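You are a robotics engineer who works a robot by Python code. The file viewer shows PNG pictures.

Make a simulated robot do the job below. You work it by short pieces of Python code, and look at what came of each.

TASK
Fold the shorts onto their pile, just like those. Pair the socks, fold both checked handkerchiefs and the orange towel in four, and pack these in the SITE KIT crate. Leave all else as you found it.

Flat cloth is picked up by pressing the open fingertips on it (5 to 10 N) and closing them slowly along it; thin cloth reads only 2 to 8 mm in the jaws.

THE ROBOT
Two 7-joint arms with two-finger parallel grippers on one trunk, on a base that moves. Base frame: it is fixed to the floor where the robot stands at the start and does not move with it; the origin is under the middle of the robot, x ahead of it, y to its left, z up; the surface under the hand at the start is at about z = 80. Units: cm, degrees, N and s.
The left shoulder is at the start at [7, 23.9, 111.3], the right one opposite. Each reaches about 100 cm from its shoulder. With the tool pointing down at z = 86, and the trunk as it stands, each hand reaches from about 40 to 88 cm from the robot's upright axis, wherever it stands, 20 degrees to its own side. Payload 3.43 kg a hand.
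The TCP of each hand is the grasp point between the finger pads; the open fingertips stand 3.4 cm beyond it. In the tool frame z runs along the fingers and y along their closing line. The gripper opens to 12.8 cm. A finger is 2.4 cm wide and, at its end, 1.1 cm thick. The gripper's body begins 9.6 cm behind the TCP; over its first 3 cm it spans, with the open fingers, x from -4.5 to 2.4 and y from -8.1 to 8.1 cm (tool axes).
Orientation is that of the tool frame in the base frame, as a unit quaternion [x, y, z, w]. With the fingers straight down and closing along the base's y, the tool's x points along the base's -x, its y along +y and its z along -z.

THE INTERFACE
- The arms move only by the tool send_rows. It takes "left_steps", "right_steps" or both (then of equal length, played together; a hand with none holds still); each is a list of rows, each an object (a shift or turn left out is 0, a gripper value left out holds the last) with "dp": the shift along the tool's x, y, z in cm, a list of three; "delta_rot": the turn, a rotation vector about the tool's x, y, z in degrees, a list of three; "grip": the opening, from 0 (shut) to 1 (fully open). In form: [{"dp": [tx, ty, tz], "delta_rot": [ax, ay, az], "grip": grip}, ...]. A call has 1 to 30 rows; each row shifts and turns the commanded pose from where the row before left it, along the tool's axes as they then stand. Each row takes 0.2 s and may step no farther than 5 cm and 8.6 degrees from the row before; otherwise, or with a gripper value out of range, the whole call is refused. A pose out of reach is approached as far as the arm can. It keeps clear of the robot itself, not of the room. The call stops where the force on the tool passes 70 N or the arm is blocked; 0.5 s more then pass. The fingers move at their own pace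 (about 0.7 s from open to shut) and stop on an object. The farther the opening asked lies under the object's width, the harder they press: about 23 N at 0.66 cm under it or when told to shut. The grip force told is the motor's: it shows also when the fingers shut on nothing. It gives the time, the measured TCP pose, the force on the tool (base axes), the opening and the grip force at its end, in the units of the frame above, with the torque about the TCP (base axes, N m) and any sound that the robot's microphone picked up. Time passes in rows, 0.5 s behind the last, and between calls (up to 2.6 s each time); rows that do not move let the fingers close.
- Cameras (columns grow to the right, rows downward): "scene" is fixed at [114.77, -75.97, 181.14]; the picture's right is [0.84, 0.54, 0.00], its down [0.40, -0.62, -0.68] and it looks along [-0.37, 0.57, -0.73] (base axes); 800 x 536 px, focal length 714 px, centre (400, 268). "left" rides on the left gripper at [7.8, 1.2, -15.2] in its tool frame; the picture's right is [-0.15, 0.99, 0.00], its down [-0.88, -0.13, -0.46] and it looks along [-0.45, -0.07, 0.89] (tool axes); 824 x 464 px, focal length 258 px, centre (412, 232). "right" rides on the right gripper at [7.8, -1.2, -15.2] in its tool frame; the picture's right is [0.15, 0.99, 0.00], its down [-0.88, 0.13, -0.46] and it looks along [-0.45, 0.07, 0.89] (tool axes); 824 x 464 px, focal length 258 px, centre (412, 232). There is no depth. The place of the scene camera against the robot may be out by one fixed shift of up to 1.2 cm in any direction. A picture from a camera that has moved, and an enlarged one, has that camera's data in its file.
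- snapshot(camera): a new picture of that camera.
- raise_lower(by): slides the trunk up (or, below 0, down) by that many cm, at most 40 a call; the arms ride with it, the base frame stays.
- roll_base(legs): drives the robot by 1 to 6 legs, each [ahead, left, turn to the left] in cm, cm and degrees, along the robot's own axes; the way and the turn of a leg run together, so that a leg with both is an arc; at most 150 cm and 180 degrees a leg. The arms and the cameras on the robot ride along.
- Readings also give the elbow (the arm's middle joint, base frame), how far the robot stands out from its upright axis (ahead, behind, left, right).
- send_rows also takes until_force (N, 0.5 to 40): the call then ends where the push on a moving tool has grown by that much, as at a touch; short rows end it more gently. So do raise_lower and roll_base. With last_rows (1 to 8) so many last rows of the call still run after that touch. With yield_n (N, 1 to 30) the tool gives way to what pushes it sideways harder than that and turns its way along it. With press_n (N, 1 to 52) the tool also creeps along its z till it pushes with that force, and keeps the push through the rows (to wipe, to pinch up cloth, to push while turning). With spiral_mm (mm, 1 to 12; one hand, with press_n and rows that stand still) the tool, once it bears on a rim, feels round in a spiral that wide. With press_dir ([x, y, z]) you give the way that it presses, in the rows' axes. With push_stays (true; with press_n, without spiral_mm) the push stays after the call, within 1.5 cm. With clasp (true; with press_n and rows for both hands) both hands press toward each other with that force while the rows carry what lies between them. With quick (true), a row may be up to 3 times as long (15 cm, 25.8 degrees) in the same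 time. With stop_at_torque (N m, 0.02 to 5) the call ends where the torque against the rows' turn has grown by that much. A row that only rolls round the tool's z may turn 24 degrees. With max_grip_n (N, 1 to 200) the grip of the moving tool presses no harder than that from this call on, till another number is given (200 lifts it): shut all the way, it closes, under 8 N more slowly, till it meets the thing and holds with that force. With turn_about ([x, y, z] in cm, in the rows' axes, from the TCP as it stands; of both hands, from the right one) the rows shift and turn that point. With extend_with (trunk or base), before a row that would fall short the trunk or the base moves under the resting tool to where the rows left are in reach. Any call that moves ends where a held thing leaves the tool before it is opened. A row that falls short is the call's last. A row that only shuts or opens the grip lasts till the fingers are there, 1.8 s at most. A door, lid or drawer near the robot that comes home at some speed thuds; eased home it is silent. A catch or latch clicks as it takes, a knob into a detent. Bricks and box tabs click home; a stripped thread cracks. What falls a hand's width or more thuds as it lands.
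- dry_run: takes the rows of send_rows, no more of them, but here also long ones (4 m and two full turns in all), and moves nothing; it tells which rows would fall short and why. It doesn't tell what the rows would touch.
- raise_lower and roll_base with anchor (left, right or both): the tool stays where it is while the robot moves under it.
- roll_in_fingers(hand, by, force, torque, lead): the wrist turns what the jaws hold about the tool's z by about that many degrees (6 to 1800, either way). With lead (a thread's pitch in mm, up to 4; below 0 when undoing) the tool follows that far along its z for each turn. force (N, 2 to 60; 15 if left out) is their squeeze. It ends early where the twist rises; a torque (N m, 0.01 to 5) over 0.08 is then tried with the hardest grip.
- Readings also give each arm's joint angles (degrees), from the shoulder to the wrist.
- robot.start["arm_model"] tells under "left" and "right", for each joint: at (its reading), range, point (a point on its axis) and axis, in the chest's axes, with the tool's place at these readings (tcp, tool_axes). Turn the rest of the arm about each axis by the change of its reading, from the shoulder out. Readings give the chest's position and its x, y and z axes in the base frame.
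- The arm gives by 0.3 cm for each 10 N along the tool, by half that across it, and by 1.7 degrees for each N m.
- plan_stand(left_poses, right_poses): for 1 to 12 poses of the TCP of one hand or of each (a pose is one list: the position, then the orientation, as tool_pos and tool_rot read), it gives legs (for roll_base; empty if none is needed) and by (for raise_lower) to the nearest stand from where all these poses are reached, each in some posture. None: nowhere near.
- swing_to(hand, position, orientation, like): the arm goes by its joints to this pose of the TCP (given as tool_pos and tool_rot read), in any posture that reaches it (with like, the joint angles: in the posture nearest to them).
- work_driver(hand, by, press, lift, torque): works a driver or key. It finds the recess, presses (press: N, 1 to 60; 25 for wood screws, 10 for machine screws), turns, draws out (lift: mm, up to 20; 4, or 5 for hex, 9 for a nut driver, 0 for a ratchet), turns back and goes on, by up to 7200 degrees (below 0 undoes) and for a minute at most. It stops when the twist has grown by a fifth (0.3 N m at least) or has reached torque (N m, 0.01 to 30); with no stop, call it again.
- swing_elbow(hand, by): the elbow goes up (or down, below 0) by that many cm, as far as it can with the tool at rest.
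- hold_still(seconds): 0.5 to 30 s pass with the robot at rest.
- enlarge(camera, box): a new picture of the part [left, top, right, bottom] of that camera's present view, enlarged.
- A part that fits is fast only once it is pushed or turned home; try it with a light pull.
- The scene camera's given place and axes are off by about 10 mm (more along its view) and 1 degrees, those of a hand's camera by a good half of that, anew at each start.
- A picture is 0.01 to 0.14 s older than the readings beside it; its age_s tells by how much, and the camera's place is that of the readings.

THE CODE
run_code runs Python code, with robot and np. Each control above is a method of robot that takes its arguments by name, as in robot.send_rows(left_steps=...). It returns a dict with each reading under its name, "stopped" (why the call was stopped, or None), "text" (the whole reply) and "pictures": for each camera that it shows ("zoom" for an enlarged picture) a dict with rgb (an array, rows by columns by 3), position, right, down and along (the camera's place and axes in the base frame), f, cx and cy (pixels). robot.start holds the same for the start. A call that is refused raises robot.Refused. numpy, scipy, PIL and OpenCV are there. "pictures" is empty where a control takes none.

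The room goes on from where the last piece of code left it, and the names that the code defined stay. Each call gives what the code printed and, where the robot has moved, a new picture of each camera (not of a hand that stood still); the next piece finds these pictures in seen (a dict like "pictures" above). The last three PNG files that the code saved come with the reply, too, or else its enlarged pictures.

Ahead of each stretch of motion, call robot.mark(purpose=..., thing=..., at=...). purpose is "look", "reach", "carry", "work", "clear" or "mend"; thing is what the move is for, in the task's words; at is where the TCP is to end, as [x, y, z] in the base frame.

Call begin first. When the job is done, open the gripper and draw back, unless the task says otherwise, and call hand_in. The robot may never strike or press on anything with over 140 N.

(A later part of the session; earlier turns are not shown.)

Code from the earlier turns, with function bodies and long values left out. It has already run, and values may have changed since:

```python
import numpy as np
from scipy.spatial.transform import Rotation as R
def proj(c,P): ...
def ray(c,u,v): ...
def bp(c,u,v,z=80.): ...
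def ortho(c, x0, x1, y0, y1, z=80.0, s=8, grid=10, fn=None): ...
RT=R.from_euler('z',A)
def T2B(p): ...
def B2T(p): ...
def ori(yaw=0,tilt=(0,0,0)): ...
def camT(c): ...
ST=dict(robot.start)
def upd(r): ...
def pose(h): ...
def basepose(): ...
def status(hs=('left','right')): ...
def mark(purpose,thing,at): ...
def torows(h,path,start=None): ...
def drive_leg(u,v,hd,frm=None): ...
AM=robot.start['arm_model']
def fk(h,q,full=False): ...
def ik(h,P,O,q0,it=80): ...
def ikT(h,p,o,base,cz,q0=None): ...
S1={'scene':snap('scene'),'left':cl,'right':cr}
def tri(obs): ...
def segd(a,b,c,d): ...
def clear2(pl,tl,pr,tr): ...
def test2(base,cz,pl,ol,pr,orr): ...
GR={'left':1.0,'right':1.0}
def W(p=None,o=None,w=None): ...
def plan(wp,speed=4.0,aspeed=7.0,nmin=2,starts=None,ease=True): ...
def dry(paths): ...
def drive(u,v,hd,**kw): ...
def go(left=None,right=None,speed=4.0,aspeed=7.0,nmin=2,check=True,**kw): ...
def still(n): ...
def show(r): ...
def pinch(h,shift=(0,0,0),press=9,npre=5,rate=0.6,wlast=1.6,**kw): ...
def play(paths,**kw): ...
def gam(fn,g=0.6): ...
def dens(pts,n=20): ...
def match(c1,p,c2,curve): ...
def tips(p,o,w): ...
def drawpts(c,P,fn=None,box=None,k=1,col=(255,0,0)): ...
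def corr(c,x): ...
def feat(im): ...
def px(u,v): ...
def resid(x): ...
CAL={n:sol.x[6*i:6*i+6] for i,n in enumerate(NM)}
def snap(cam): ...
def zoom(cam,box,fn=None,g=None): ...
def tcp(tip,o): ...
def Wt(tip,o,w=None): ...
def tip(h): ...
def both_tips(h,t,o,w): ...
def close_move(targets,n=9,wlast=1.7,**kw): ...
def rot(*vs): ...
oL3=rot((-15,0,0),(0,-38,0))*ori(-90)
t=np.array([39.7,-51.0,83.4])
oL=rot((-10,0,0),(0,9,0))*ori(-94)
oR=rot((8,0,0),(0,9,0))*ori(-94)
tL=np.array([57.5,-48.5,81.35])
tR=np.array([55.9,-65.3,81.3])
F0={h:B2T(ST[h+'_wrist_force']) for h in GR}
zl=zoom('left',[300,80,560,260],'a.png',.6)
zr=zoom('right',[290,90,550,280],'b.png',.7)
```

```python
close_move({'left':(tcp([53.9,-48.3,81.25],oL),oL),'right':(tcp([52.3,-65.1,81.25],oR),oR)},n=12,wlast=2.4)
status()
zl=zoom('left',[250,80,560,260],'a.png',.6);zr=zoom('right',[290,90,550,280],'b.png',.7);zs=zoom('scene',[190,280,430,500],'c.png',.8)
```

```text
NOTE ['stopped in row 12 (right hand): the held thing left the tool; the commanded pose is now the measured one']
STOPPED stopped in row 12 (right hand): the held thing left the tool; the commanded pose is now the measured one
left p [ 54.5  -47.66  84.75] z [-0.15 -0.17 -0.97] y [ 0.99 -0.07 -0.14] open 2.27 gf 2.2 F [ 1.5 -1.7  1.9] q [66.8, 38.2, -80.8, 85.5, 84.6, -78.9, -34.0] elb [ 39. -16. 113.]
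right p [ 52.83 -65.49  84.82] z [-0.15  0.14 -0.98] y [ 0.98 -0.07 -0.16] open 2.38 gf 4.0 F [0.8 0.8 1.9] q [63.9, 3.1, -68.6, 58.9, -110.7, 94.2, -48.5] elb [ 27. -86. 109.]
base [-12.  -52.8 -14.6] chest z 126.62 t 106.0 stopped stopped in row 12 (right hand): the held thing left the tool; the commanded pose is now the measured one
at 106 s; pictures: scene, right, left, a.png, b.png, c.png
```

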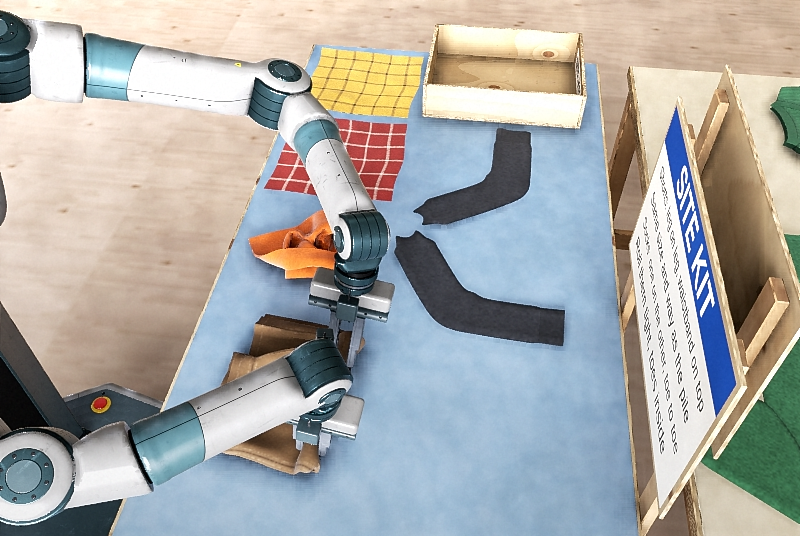

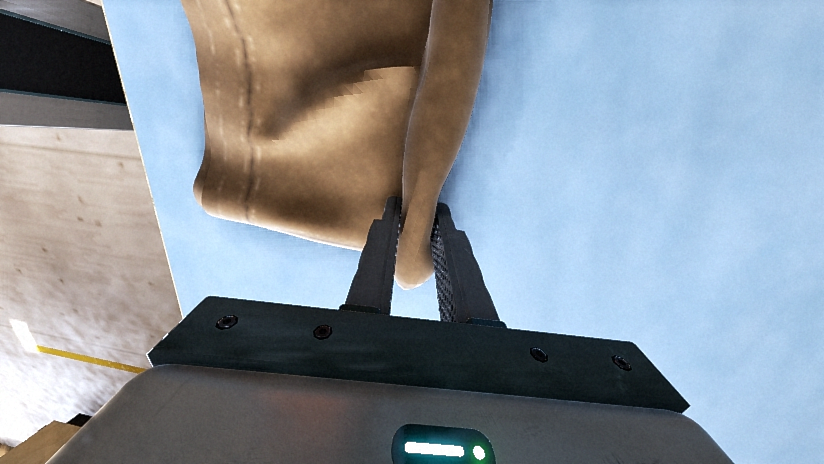

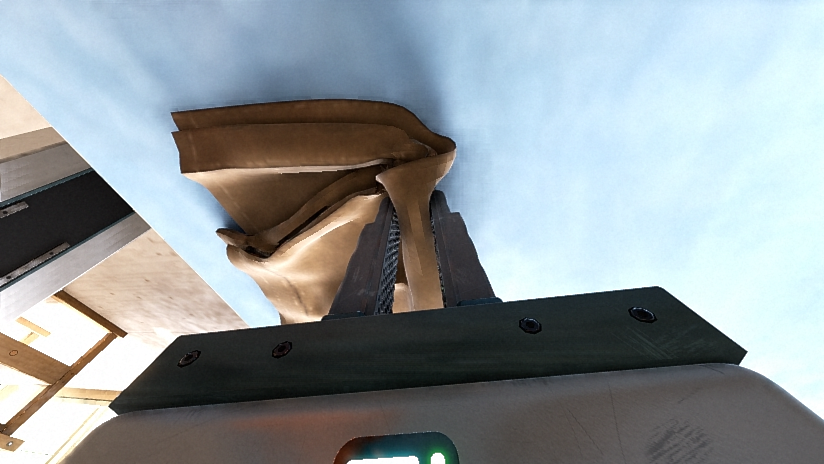

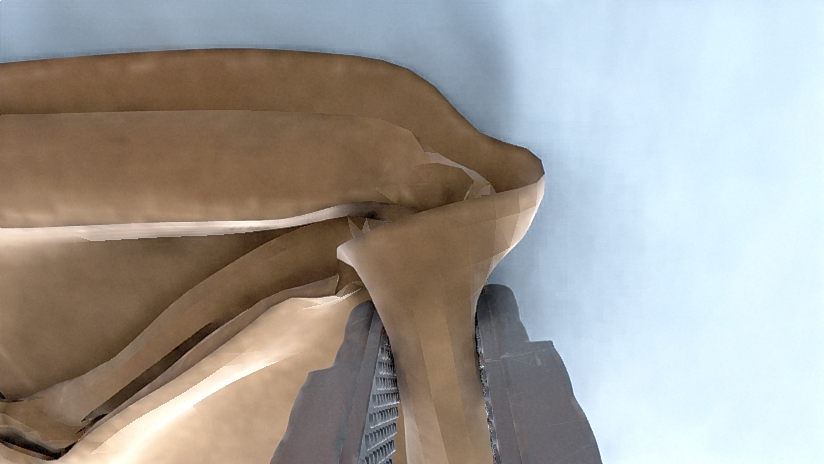

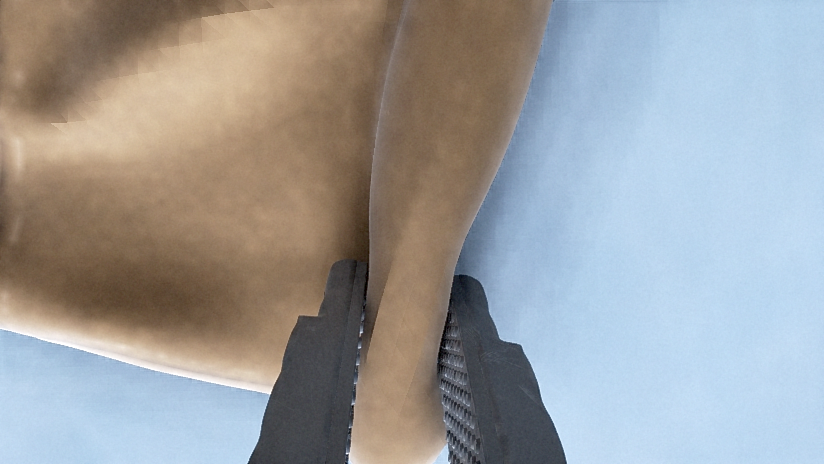

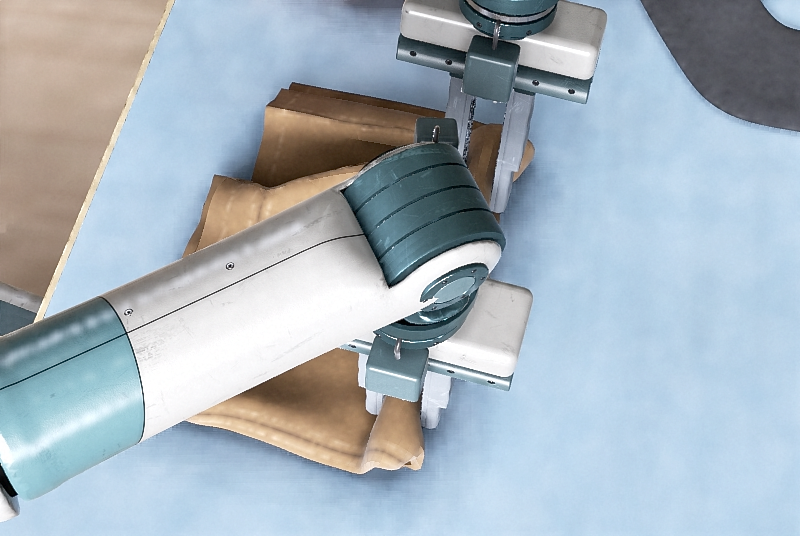

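```python
def shut(*hs):
    r=upd(robot.send_rows(**{h+'_steps':[{'dp':[0,0,0],'grip':0.0}]*2 for h in hs})); show(r)
    for h in hs: GR[h]=0.
shut('left','right'); status()
mark('carry','shorts',[73,-127,88])
oL=rot((-10,0,0))*ori(-94); oR=rot((8,0,0))*ori(-94)
go(left=[Wt([52,-48.3,87],oL),Wt([48,-48.3,96],oL)],right=[Wt([50.4,-65.1,87],oR),Wt([46.4,-65.1,96],oR)],speed=2.5)
status()
zl=zoom('left',[250,80,560,260],'a.png',.6);zr=zoom('right',[290,90,550,280],'b.png',.7);zs=zoom('scene',[190,260,430,500],'c.png',.8)
```

```text
left p [ 54.47 -47.7   84.87] z [-0.15 -0.18 -0.97] y [ 0.99 -0.07 -0.14] open 1.51 gf 22.6 F [ 1.3 -1.   4.9] q [66.7, 38.3, -80.6, 85.7, 84.7, -78.7, -34.1] elb [ 39. -16. 113.]
right p [ 52.79 -65.46  84.92] z [-0.15  0.14 -0.98] y [ 0.98 -0.07 -0.16] open 1.33 gf 22.9 F [1.3 1.7 2.6] q [63.8, 3.2, -68.5, 59.2, -110.6, 94.2, -48.4] elb [ 27. -86. 109.]
base [-12.  -52.8 -14.6] chest z 126.62 t 107.0 stopped None
left p [ 47.95 -47.74  99.15] z [ 0.   -0.17 -0.99] y [ 1.   -0.07  0.02] open 1.4 gf 22.7 F [ 0.2 -1.1 -0.4] q [76.3, 45.6, -77.6, 113.0, 83.3, -86.4, -13.8] elb [ 38. -11. 120.]
right p [ 46.39 -65.57  99.18] z [-0.    0.13 -0.99] y [ 1.   -0.07 -0.01] open 1.3 gf 22.3 F [-0.   1.7 -1.5] q [71.4, 14.4, -68.9, 93.4, -103.9, 99.8, -26.6] elb [ 26. -95. 114.]
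base [-12.  -52.8 -14.6] chest z 126.57 t 109.1 stopped None
at 109 s; pictures: scene, right, left, a.png, b.png, c.png
```

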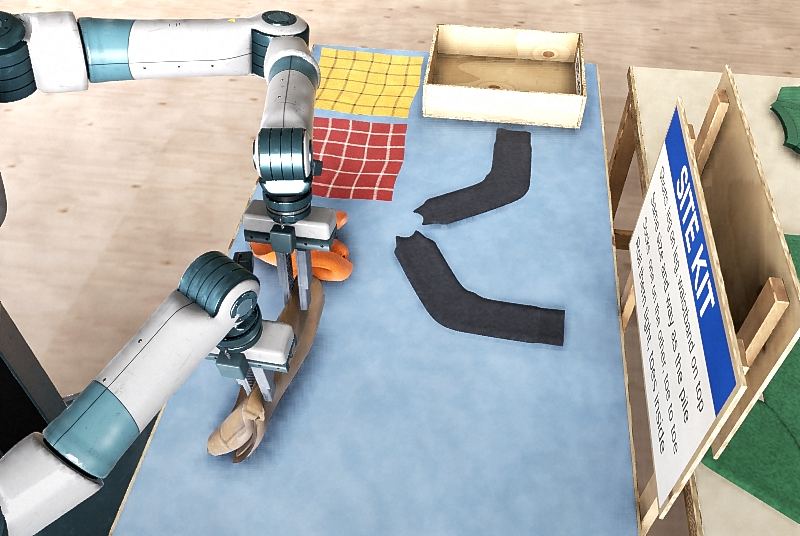

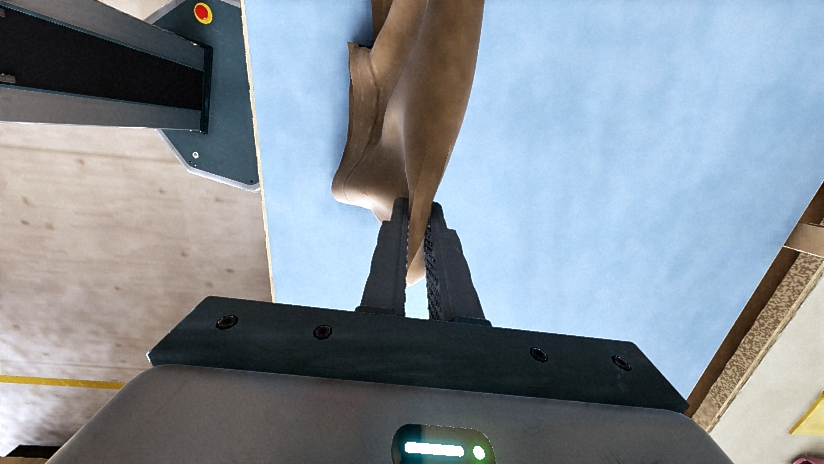

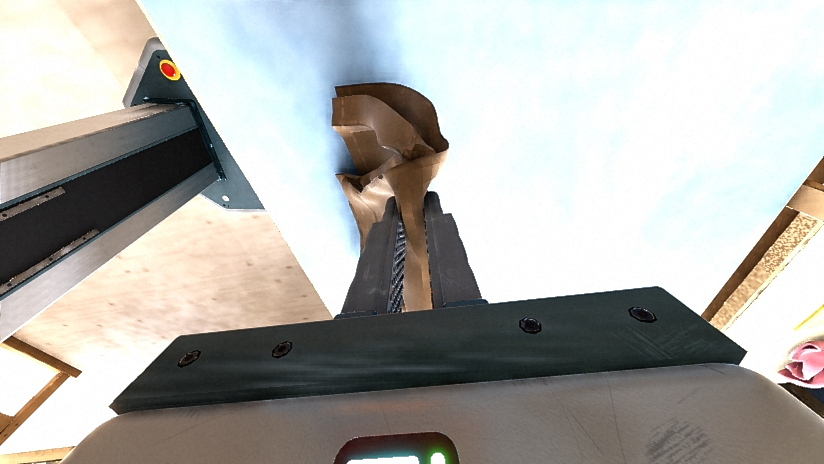

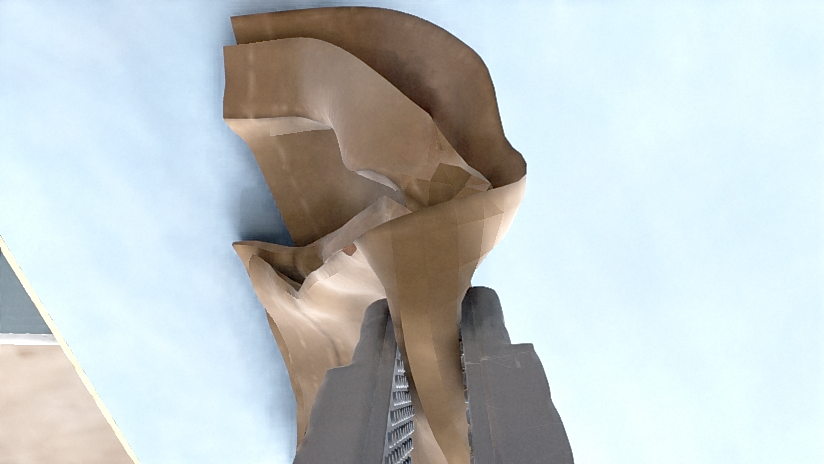

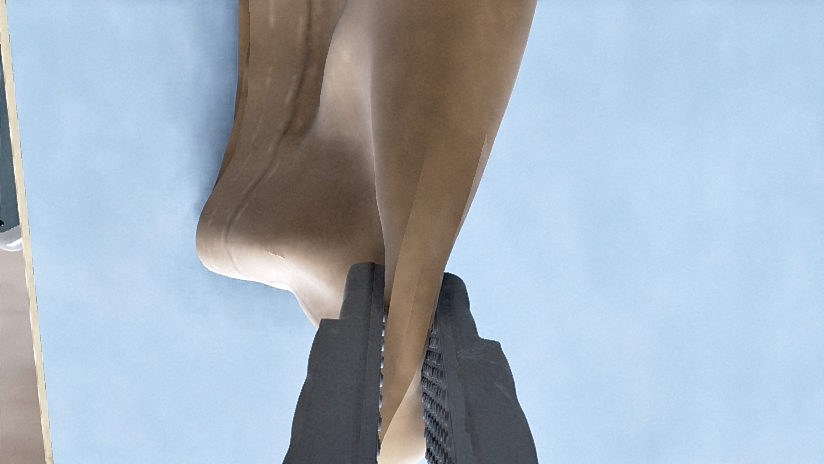

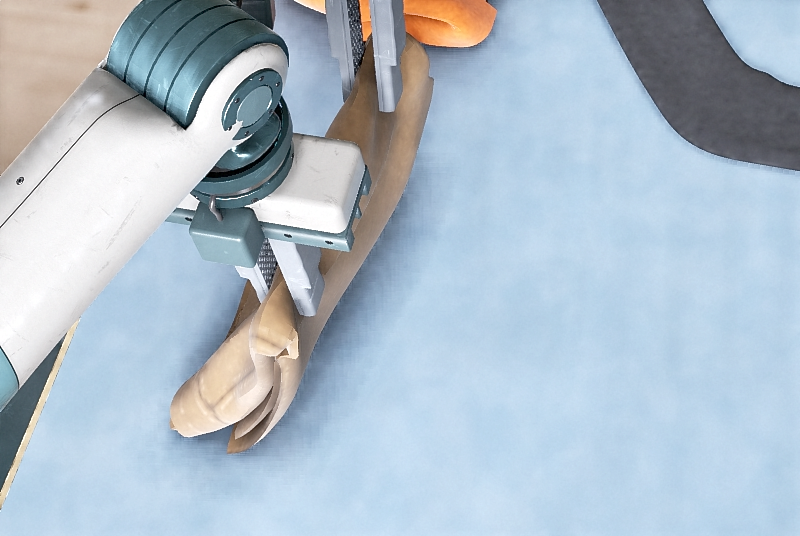

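```python
cr1=corr(S1['right'],CAL['right']); cl1=corr(S1['left'],CAL['left'])
ortho(cr1,40,90,-140,-95,z=83.5,s=14,grid=5,fn='a.png');ortho(cl1,40,90,-140,-95,z=83.5,s=14,grid=5,fn='b.png')
class Pair:
    def __init__(s):
        s.t={h:tip(h) for h in GR}; s.o={h:pose(h)[1] for h in GR}; s.c=(s.t['left']+s.t['right'])/2
        d=s.t['left']-s.t['right']; s.phi=np.degrees(np.arctan2(d[1],d[0])); s.ax=d/np.linalg.norm(d); s.L=np.linalg.norm(d)
    def at(s,c,phi,lean=0,spread=0):
        G=R.from_euler('z',phi-s.phi,degrees=True)*R.from_rotvec(s.ax*np.radians(lean))
        return {h:(np.asarray(c,float)+G.apply((s.t[h]-s.c)*(1+spread/s.L)),G*s.o[h]) for h in GR}
    def wps(s,lst):
        out={h:[] for h in GR}
        for a in lst:
            w=s.at(*a)
            for h in GR: out[h].append(Wt(*w[h]))
        return out
PR=Pair(); print(PR.c,PR.phi,PR.L)
for base in ([4,-100,-45],[5,-94,-55],[6,-88,-60]):
    for c_,ln in (([63.5,-104,106],0),([63,-115,97],20),([62.7,-124,86],38)):
        w=PR.at(c_,4,ln); print(base,c_,test2(base,126.5,tcp(*w['left']),w['left'][1],tcp(*w['right']),w['right'][1]))
print(PR.at([62.7,-124,86],4,38)['left'][1].apply([0,0,1]))
```

```text
[ 47.17242029 -56.70697966  95.8042042 ] 84.64944802736024 16.880668109892007
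[4, -100, -45] [63.5, -104, 106] {'el': np.float64(0.0), 'er': np.float64(4.0), 'elbL': 103, 'elbR': 86, 'q6': (-102, 88), 'q7': (-96, 60), 'clr': 18, 'L': array([51., 46.]), 'R': array([39., 33.])}
[4, -100, -45] [63, -115, 97] {'el': np.float64(0.0), 'er': np.float64(0.0), 'elbL': 83, 'elbR': 87, 'q6': (-110, 96), 'q7': (-90, 38), 'clr': 18, 'L': array([59., 37.]), 'R': array([47., 24.])}
[4, -100, -45] [62.7, -124, 86] {'el': np.float64(0.0), 'er': np.float64(0.0), 'elbL': 35, 'elbR': 71, 'q6': (-112, 86), 'q7': (-106, 10), 'clr': 18, 'L': array([66., 30.]), 'R': array([54., 16.])}
[5, -94, -55] [63.5, -104, 106] {'el': np.float64(0.0), 'er': np.float64(6.1), 'elbL': 107, 'elbR': 86, 'q6': (-100, 83), 'q7': (-91, 53), 'clr': 18, 'L': array([46., 50.]), 'R': array([37., 35.])}
[5, -94, -55] [63, -115, 97] {'el': np.float64(0.0), 'er': np.float64(0.0), 'elbL': 86, 'elbR': 78, 'q6': (-109, 96), 'q7': (-85, 26), 'clr': 18, 'L': array([56., 43.]), 'R': array([47., 27.])}
[5, -94, -55] [62.7, -124, 86] {'el': np.float64(0.0), 'er': np.float64(0.0), 'elbL': 38, 'elbR': 53, 'q6': (-112, 89), 'q7': (-102, -4), 'clr': 18, 'L': array([64., 37.]), 'R': array([55., 21.])}
[6, -88, -60] [63.5, -104, 106] {'el': np.float64(0.0), 'er': np.float64(4.7), 'elbL': 107, 'elbR': 84, 'q6': (-100, 74), 'q7': (-86, 44), 'clr': 18, 'L': array([46., 50.]), 'R': array([39., 34.])}
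[6, -88, -60] [63, -115, 97] {'el': np.float64(0.0), 'er': np.float64(0.0), 'elbL': 83, 'elbR': 71, 'q6': (-108, 96), 'q7': (-83, 16), 'clr': 18, 'L': array([57., 43.]), 'R': array([49., 27.])}
[6, -88, -60] [62.7, -124, 86] {'el': np.float64(0.0), 'er': np.float64(0.0), 'elbL': 22, 'elbR': 32, 'q6': (-112, 92), 'q7': (-108, -19), 'clr': 18, 'L': array([65., 38.]), 'R': array([58., 22.])}
[-0.20652581  0.57924433 -0.78855761]
at 109 s; pictures: a.png, b.png
```

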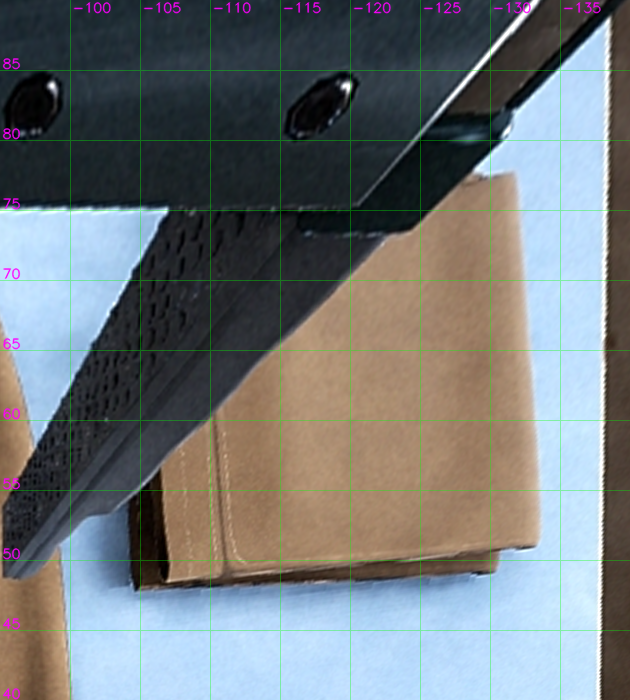

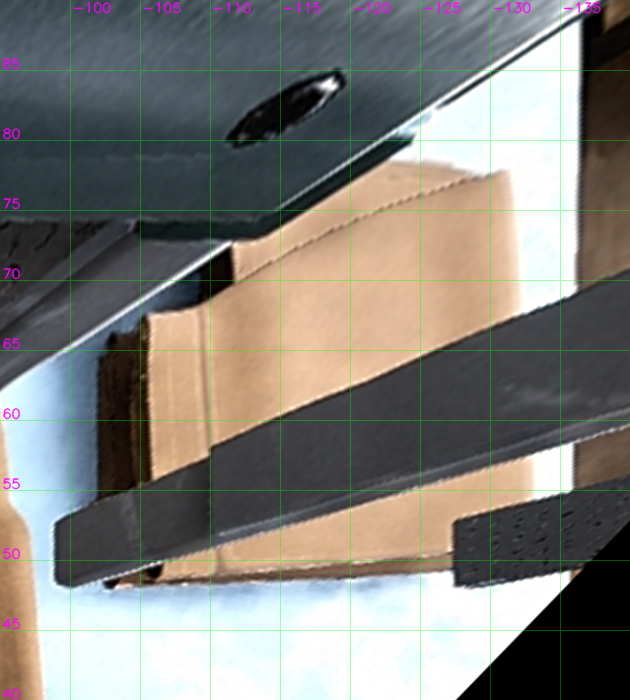

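```python
def margin(h,q):
    rg=np.array(AM[h]['range']); return min((q-rg[:,0]).min(),(rg[:,1]-q).min())
lay=[([63.2,-104.5,105.5],4,5),([63,-115,98],4,20),([62.8,-126.3,85.8],4,33)]
res=[]
for hd in (-30,-38,-45):
  for ub in (0,4,8):
    for vb in (-94,-98,-102):
        if np.hypot(27.7-ub,-138-vb)<42: continue
        es=[];ms=[]
        for h in GR:
            q=None
            for a in lay[::-1]:
                w=PR.at(*a)[h]; q,e,_=ikT(h,tcp(*w),w[1],[ub,vb,hd],126.5,q); es.append(e); ms.append(margin(h,q))
        res.append((round(max(es),1),round(min(ms)),hd,ub,vb,np.round(es,1)))
for r_ in sorted(res,key=lambda a:(a[0],-a[1]))[:10]: print(r_)
def pose7(t,o): return [float(a) for a in np.r_[T2B(tcp(t,o)),(RT*o).as_quat()]]
r=robot.plan_stand(left_poses=[pose7(*PR.at(*a)['left']) for a in lay],right_poses=[pose7(*PR.at(*a)['right']) for a in lay]); print(r['text'])
```

```text
(np.float64(0.0), 6, -38, 8, -98, array([0., 0., 0., 0., 0., 0.]))
(np.float64(0.0), 6, -45, 8, -94, array([0., 0., 0., 0., 0., 0.]))
(np.float64(0.0), 3, -38, 4, -102, array([0., 0., 0., 0., 0., 0.]))
(np.float64(0.0), 3, -45, 4, -98, array([0., 0., 0., 0., 0., 0.]))
(np.float64(0.0), 3, -45, 8, -98, array([0., 0., 0., 0., 0., 0.]))
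(np.float64(3.2), 3, -45, 4, -102, array([0. , 0. , 0. , 0. , 0. , 3.2]))
(np.float64(5.8), 3, -45, 0, -102, array([0. , 0. , 0. , 0. , 0. , 5.8]))
(np.float64(9.5), 3, -30, 0, -94, array([9.5, 1.5, 9. , 0. , 0. , 0. ]))
(np.float64(10.4), 3, -30, 0, -98, array([ 7.2,  3.4, 10.4,  0. ,  0. ,  0. ]))
(np.float64(11.6), 3, -30, 0, -102, array([ 5. ,  5.2, 11.6,  0. ,  0. ,  0. ]))
legs: [[37.5, -45.0, 0.0], [0.0, 0.0, -30.0]]
by: -10.0
at 109 s; pictures: scene
```

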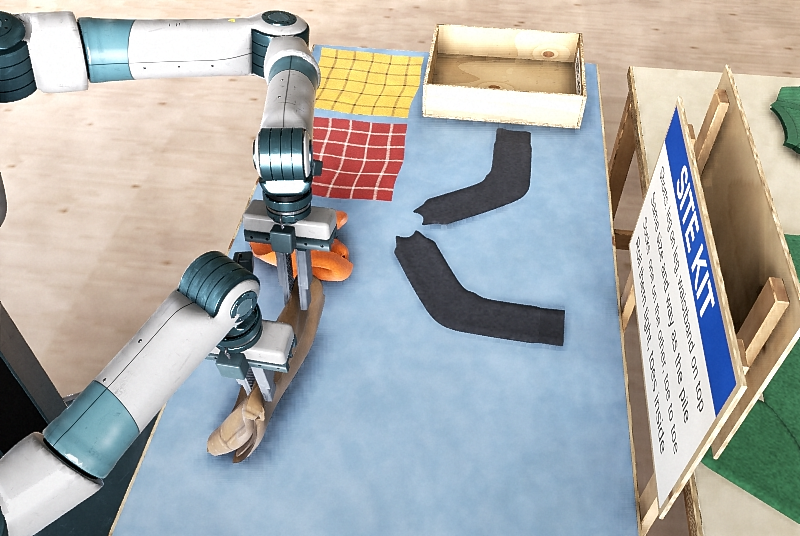

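```python
w=PR.wps([([45.5,-55,103],78,0),([43,-47,108.5],55,2),([41.5,-38,109],31.4,4)])
go(left=w['left'],right=w['right'],speed=3,aspeed=5); status()
drive(8,-96,-42); status(); print(tip('left'),tip('right'))
cl=snap('left');cr=snap('right')
ortho(cr,40,90,-140,-90,z=83,s=14,grid=5,fn='a.png');ortho(cl,40,90,-140,-90,z=83,s=14,grid=5,fn='b.png')
```

```text
left p [ 49.29 -33.49 112.37] z [-0.17 -0.05 -0.98] y [ 0.54 -0.84 -0.05] open 0.94 gf 23.1 F [-0.5  1.1 -0.1] q [91.4, 56.1, -77.2, 104.2, 104.3, -105.1, -81.1] elb [ 35.  -5. 128.]
right p [ 34.08 -42.9  112.44] z [ 0.07  0.14 -0.99] y [ 0.54 -0.84 -0.08] open 1.19 gf 20.2 F [ 1.4 -0.6 -3. ] q [90.5, -7.8, -75.7, 102.1, -91.8, 96.3, 62.3] elb [ 32. -79. 128.]
base [-12.  -52.8 -14.6] chest z 126.58 t 112.6 stopped None
left p [  71.22 -107.27  112.38] z [-0.17  0.04 -0.98] y [ 0.09 -0.99 -0.05] open 0.9 gf 23.2 F [ 0.9  1.6 -0.2] q [91.4, 56.1, -77.2, 104.3, 104.3, -105.1, -81.0] elb [ 72. -75. 128.]
right p [  53.36 -108.47  112.48] z [ 0.13  0.09 -0.99] y [ 0.09 -0.99 -0.08] open 1.15 gf 18.9 F [-0.  -0.1 -2.6] q [90.5, -7.9, -75.6, 102.1, -91.8, 96.3, 62.7] elb [  35. -140.  128.]
base [  8.2 -95.7 -42.4] chest z 126.58 t 116.4 stopped None
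[  70.62952182 -107.14050146  109.03393778] [  53.79569008 -108.1723847   109.12185324]
at 117 s; pictures: scene, right, left, a.png, b.png
```

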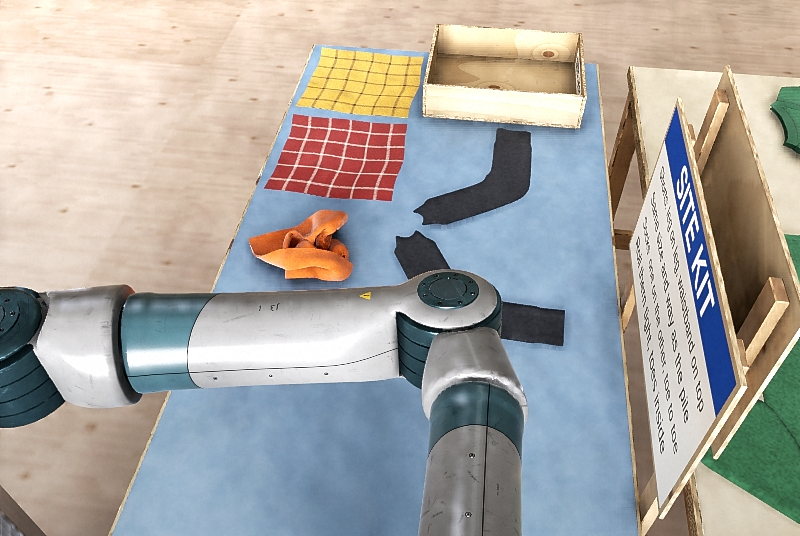

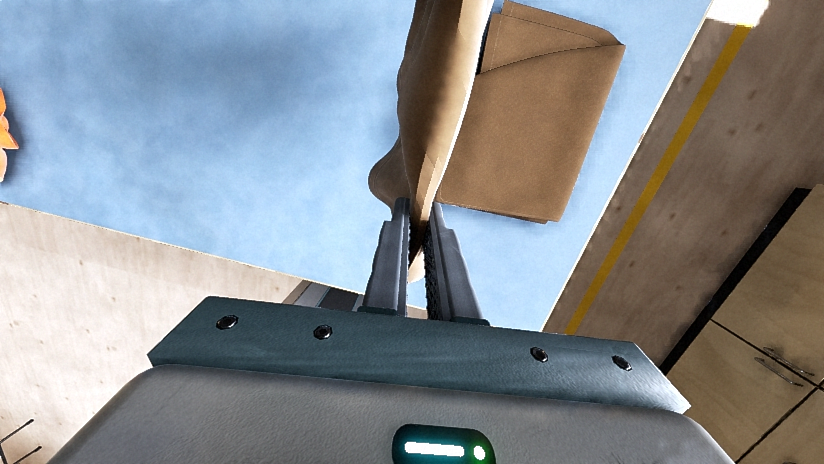

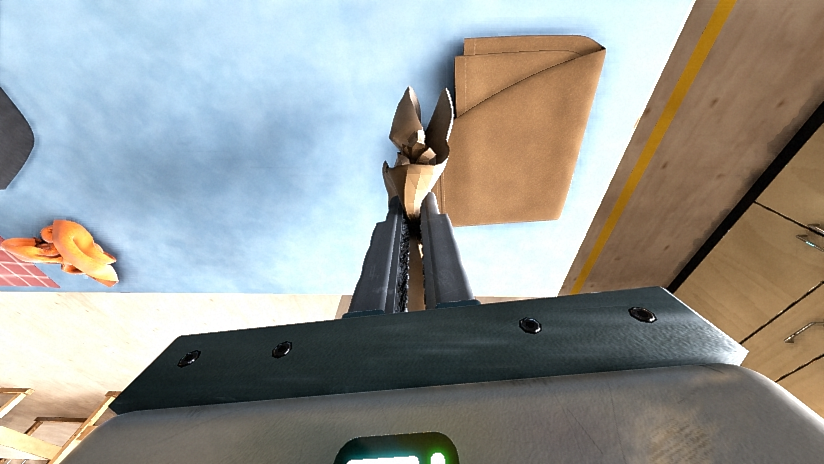

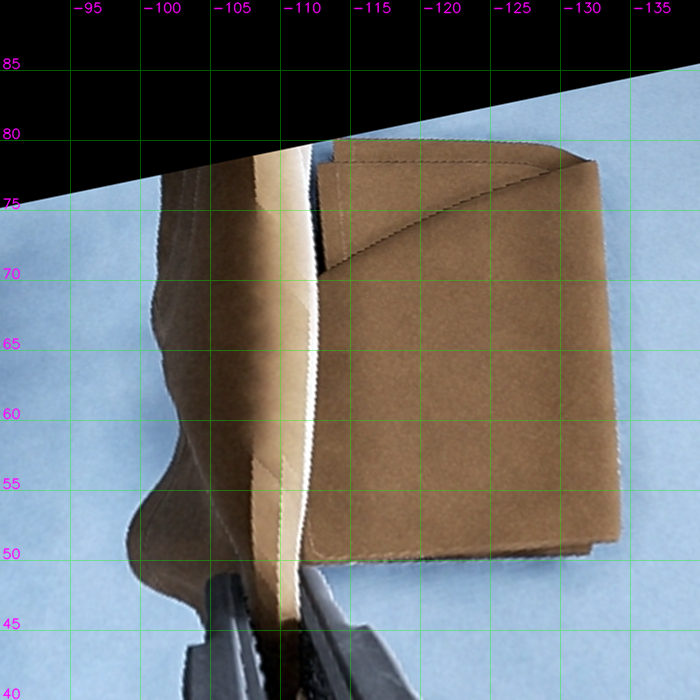

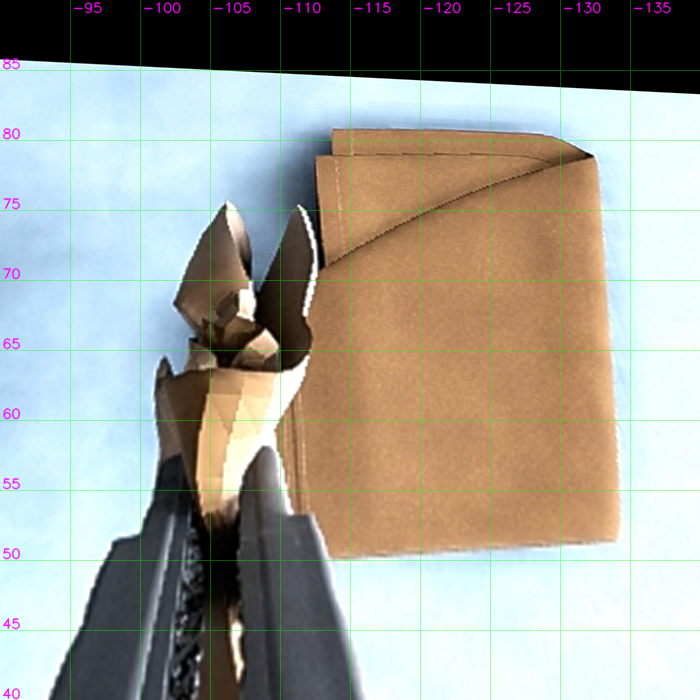

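```python
zl=zoom('left',[340,70,500,230],'a.png',.6);zr=zoom('right',[330,0,630,240],'b.png',.7)
print(tri([(cl,605,48),(cr,625,44)]),tri([(cl,559,219),(cr,559,221)]),tri([(cl,456,56),(cr,493,13)]))
```

```text
(array([  78.9 , -132.57,   82.48]), [0.01, 0.01]) (array([  51.59, -134.1 ,   83.09]), [0.01, 0.01]) (array([  78.87, -112.78,   81.68]), [0.01, 0.01])
at 118 s; pictures: a.png, b.png
```

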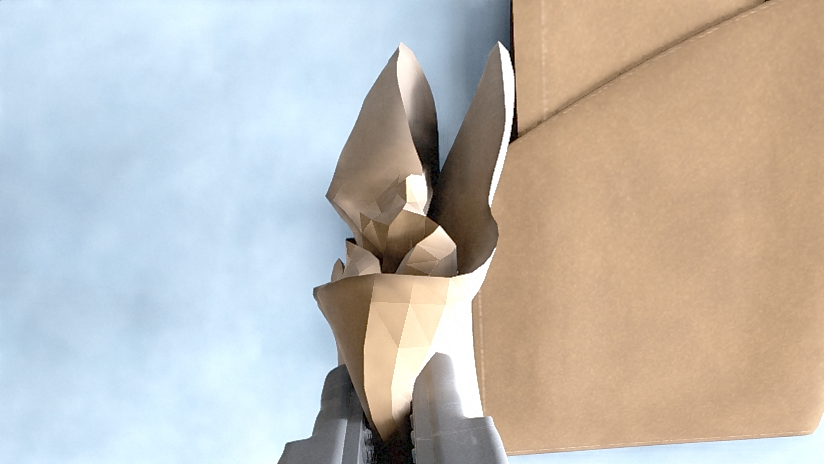

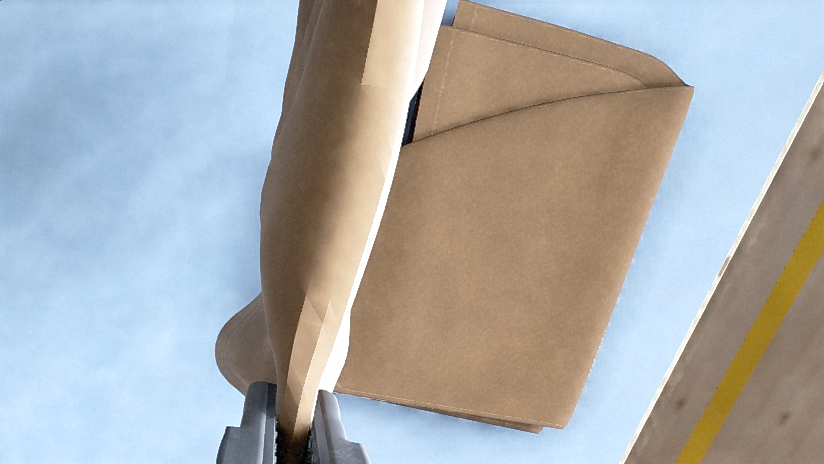

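```python
w=PR.wps([([63.0,-107.3,103.8],4,10),([63.2,-112,101.3],4,18),([63.5,-119,96],4,26),([63.6,-124.3,90.7],4,31),([63.7,-127.3,85.8],4,33)])
go(left=w['left'],right=w['right'],speed=2.2,aspeed=5); status(); print(tip('left'),tip('right'))
cl=snap('left');cr=snap('right')
ortho(cr,40,90,-140,-90,z=84,s=14,grid=5,fn='a.png');ortho(cl,40,90,-140,-90,z=84,s=14,grid=5,fn='b.png')
```

```text
DRY: left hand would fall short: row 17 (row 17: the arm is stretched; short by 0.6 cm and 0.0 degrees; no clear posture reaches the last pose from here; it does with the base 10.0 cm ahead and 0.0 to the left; it does with the tool turned by [-4.0, -14.0, -4.0] degrees about the base axes; with extend_with the robot looks for a place from which the rows are in reach)
Traceback (most recent call last):
  File "code49", line 3, in <module>
    go(left=w['left'],right=w['right'],speed=2.2,aspeed=5); status(); print(tip('left'),tip('right'))
    ~~^^^^^^^^^^^^^^^^^^^^^^^^^^^^^^^^^^^^^^^^^^^^^^^^^^^^
  File "code9", line 8, in go
    if 'every row is in reach' not in tx or 'short' in tx: print('DRY:',tx); raise RuntimeError('dry run')
                                                                             ^^^^^^^^^^^^^^^^^^^^^^^^^^^^^
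RuntimeError: dry run
at 118 s; pictures: scene
```

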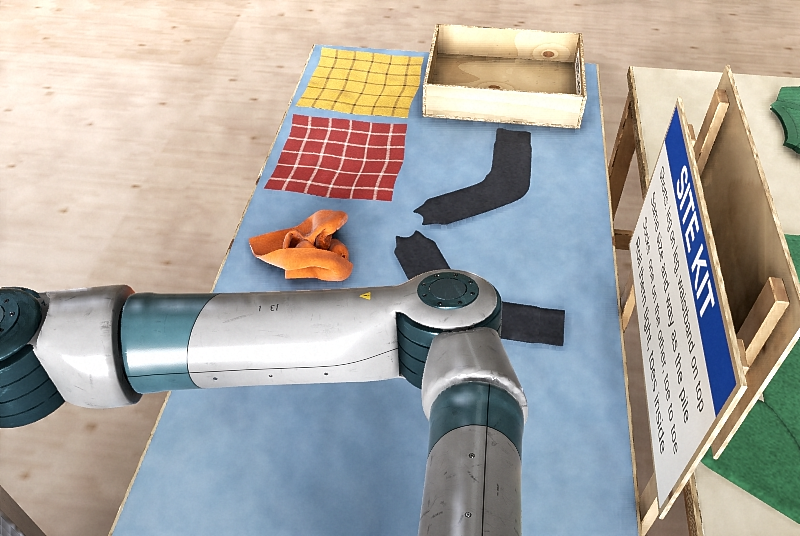

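```python
w=PR.wps([([63.0,-107.3,103.8],4,10),([63.2,-112,101.3],4,17),([63.4,-119,96],4,23),([63.5,-124.3,90.7],4,26),([63.5,-127.3,85.8],4,26)])
go(left=w['left'],right=w['right'],speed=2.2,aspeed=5); status(); print(tip('left'),tip('right'))
cl=snap('left');cr=snap('right')
ortho(cr,40,90,-140,-90,z=84,s=14,grid=5,fn='a.png');ortho(cl,40,90,-140,-90,z=84,s=14,grid=5,fn='b.png')
```

```text
left p [  72.57 -128.18   88.81] z [-0.19  0.4  -0.9 ] y [ 0.09 -0.9  -0.42] open 0.9 gf 22.3 F [-0.9  1.4  1. ] q [80.9, 10.7, -102.0, 41.0, 98.0, -100.3, -99.8] elb [  64. -107.  119.]
right p [  54.65 -129.5    88.86] z [ 0.1   0.45 -0.89] y [ 0.09 -0.89 -0.45] open 1.15 gf 19.0 F [ 1.8  0.5 -1.8] q [64.4, 16.3, -76.0, 85.6, -92.5, 77.8, 17.8] elb [  20. -150.  109.]
base [  8.2 -95.7 -42.4] chest z 126.6 t 122.2 stopped None
[  71.91473784 -126.81273332   85.76566468] [  54.99605878 -127.95915624   85.84875459]
at 122 s; pictures: scene, right, left, a.png, b.png
```

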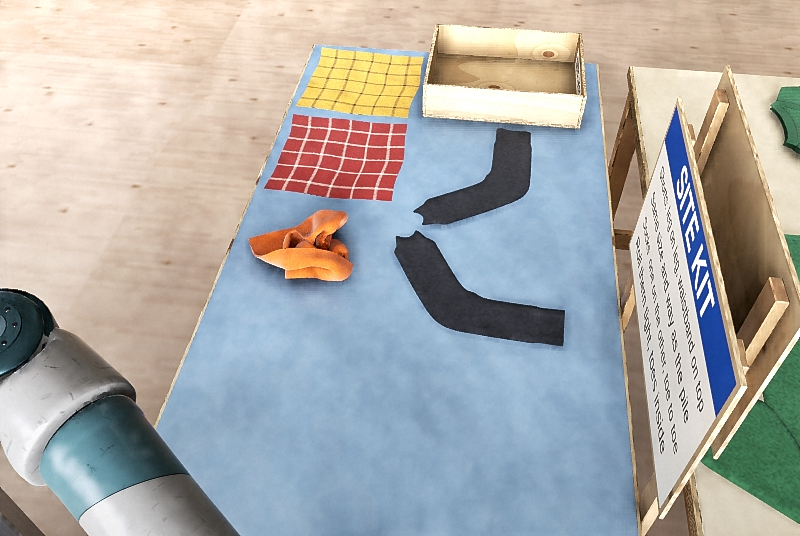

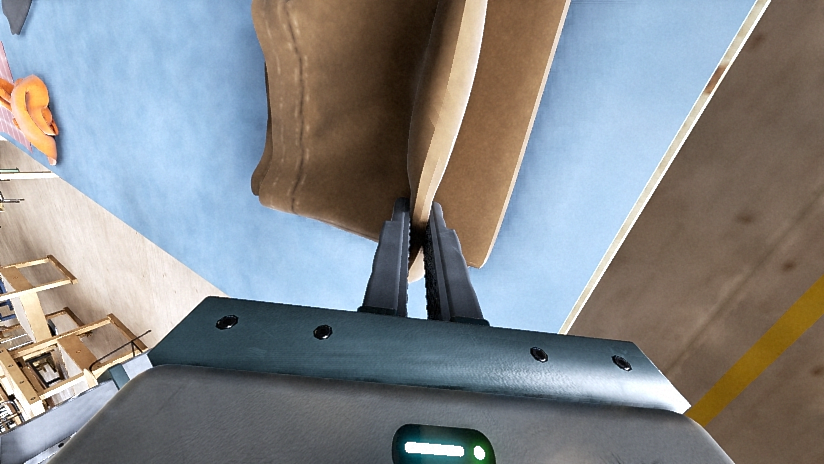

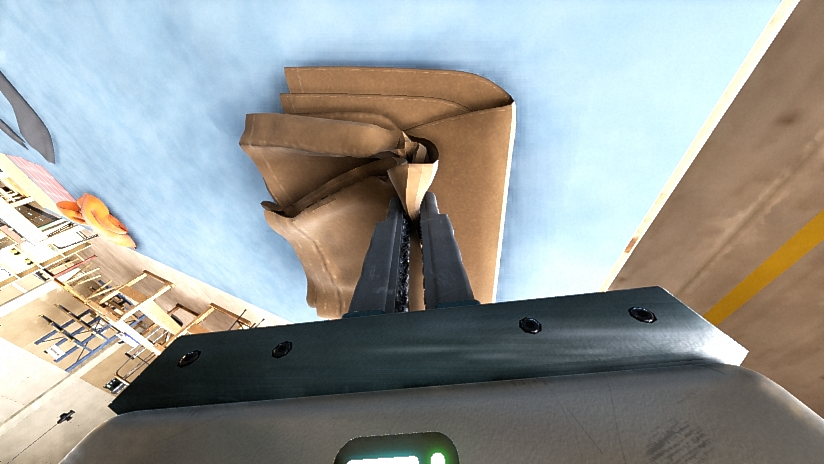

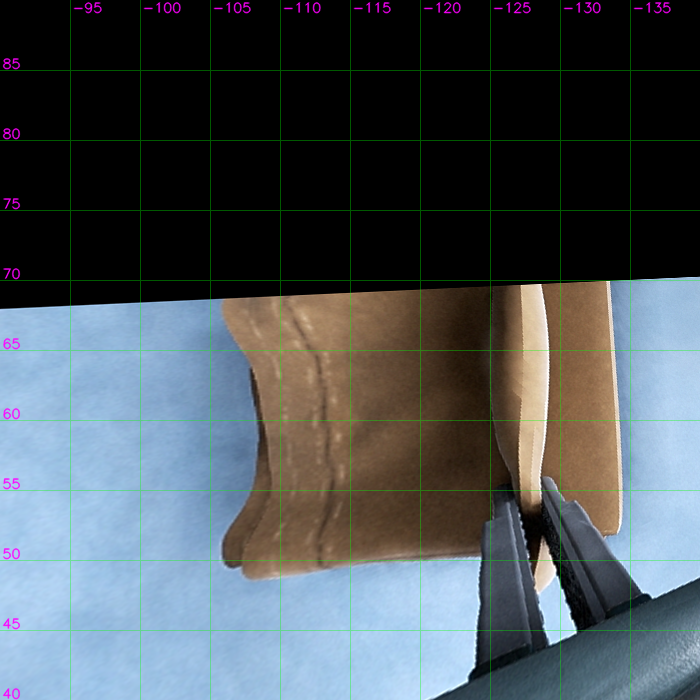

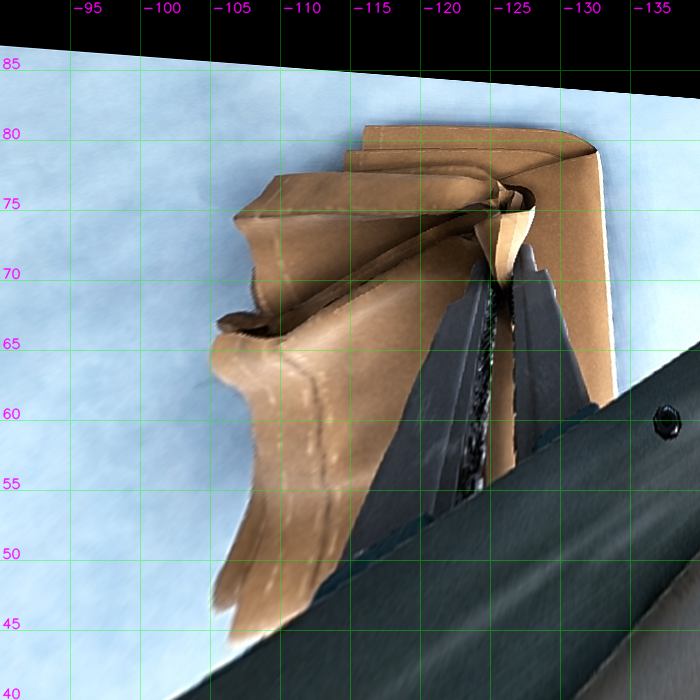

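```python
mark('clear','shorts',[68,-112,106])
wl={}
for h in GR:
    t=tip(h); o=pose(h)[1]; z=o.apply([0,0,1])
    wl[h]=[Wt(t+[0,-.2,0.1],o,2.8),Wt(t+[0,-1.0,1.2],o,5),Wt(t+[0,-1.5,8],PR.at([0,0,0],4,14)[h][1],7)]
wl['left'].append(Wt([69,-116,102],ori(-170,(0,8,0)),9)); wl['right'].append(Wt([48,-122,102],ori(-165,(0,-6,0)),9))
go(left=wl['left'],right=wl['right'],speed=2.5,aspeed=6); status()
cl=snap('left');cr=snap('right')
ortho(cl,40,90,-140,-95,z=84.5,s=14,grid=5,fn='a.png');zl=zoom('left',[290,20,570,250],'b.png',.7)
```

```text
left p [  69.55 -115.9   105.47] z [-0.14  0.   -0.99] y [ 0.17 -0.99 -0.03] open 9.0 gf 0.0 F [2.7 1.6 1. ] q [94.0, 47.4, -91.9, 101.1, 100.5, -89.7, -74.2] elb [ 72. -82. 129.]
right p [  47.65 -121.99  105.33] z [ 0.11  0.   -0.99] y [ 0.25 -0.97  0.03] open 9.11 gf 0.0 F [-0.4 -0.3 -1.1] q [84.6, 9.6, -80.4, 114.8, -96.9, 97.1, 46.8] elb [  26. -150.  123.]
base [  8.2 -95.7 -42.4] chest z 126.59 t 126.0 stopped None
at 126 s; pictures: scene, right, left, a.png, b.png
```

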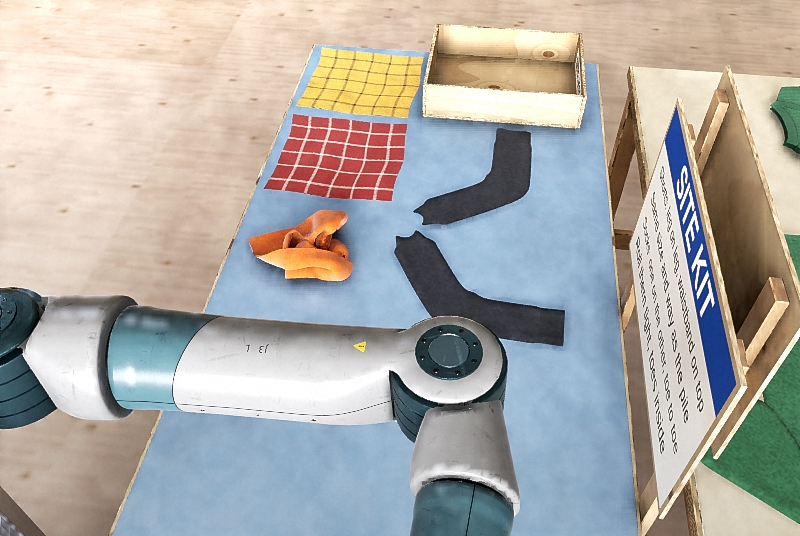

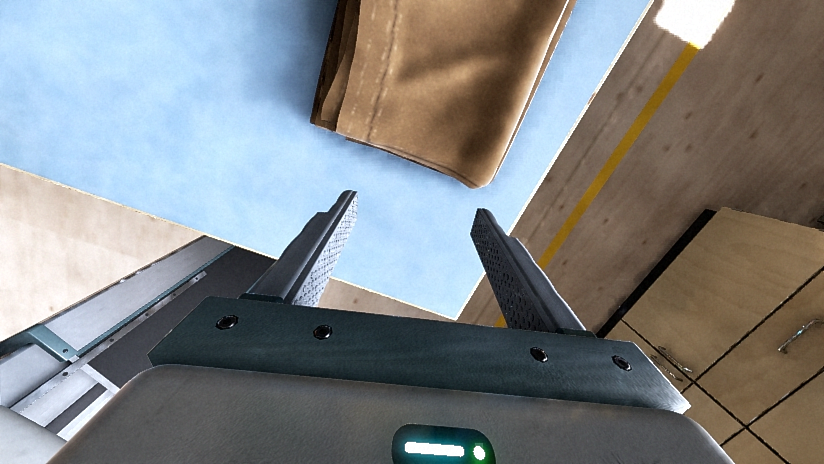

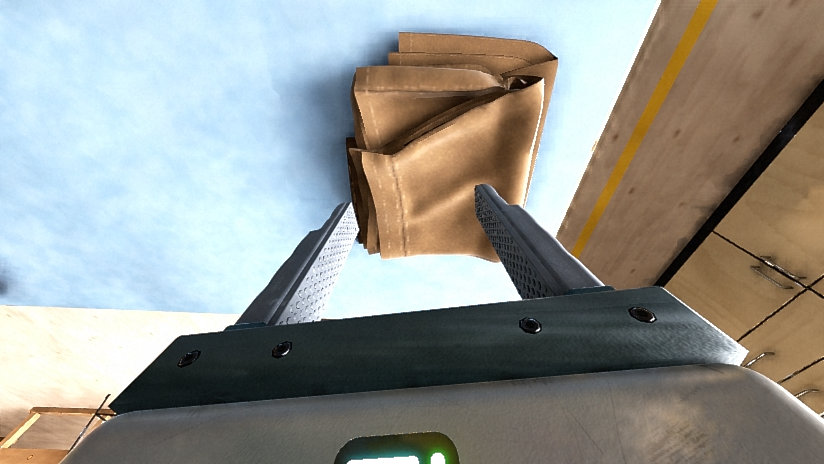

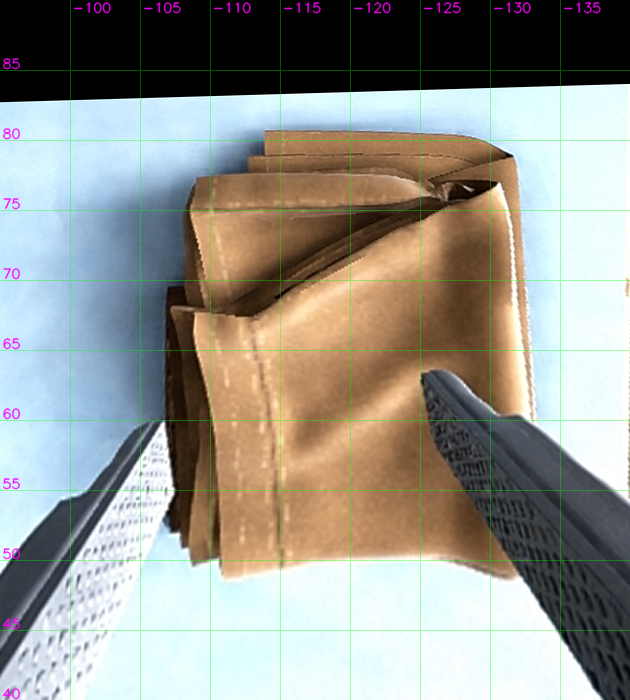

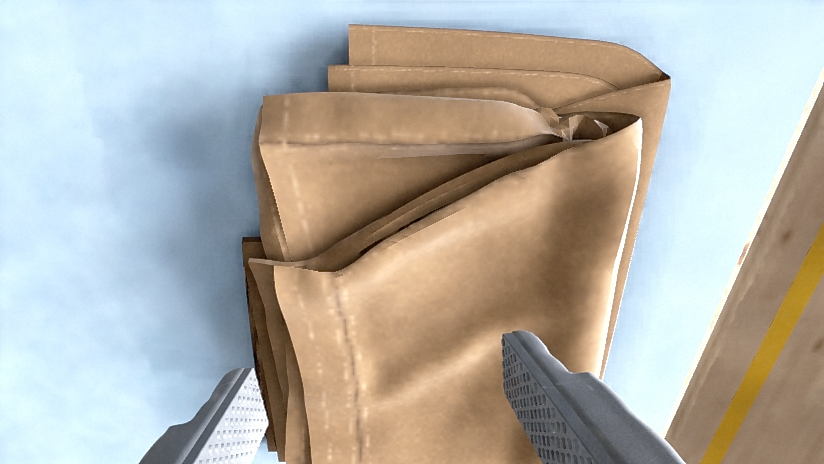

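```python
zr=zoom('right',[290,0,600,200],'a.png',.7); zl=zoom('left',[320,120,580,290],'b.png',.7)
ortho(cr,40,90,-140,-95,z=84.5,s=14,grid=5,fn='c.png')
```

```text
at 126 s; pictures: a.png, b.png, c.png
```

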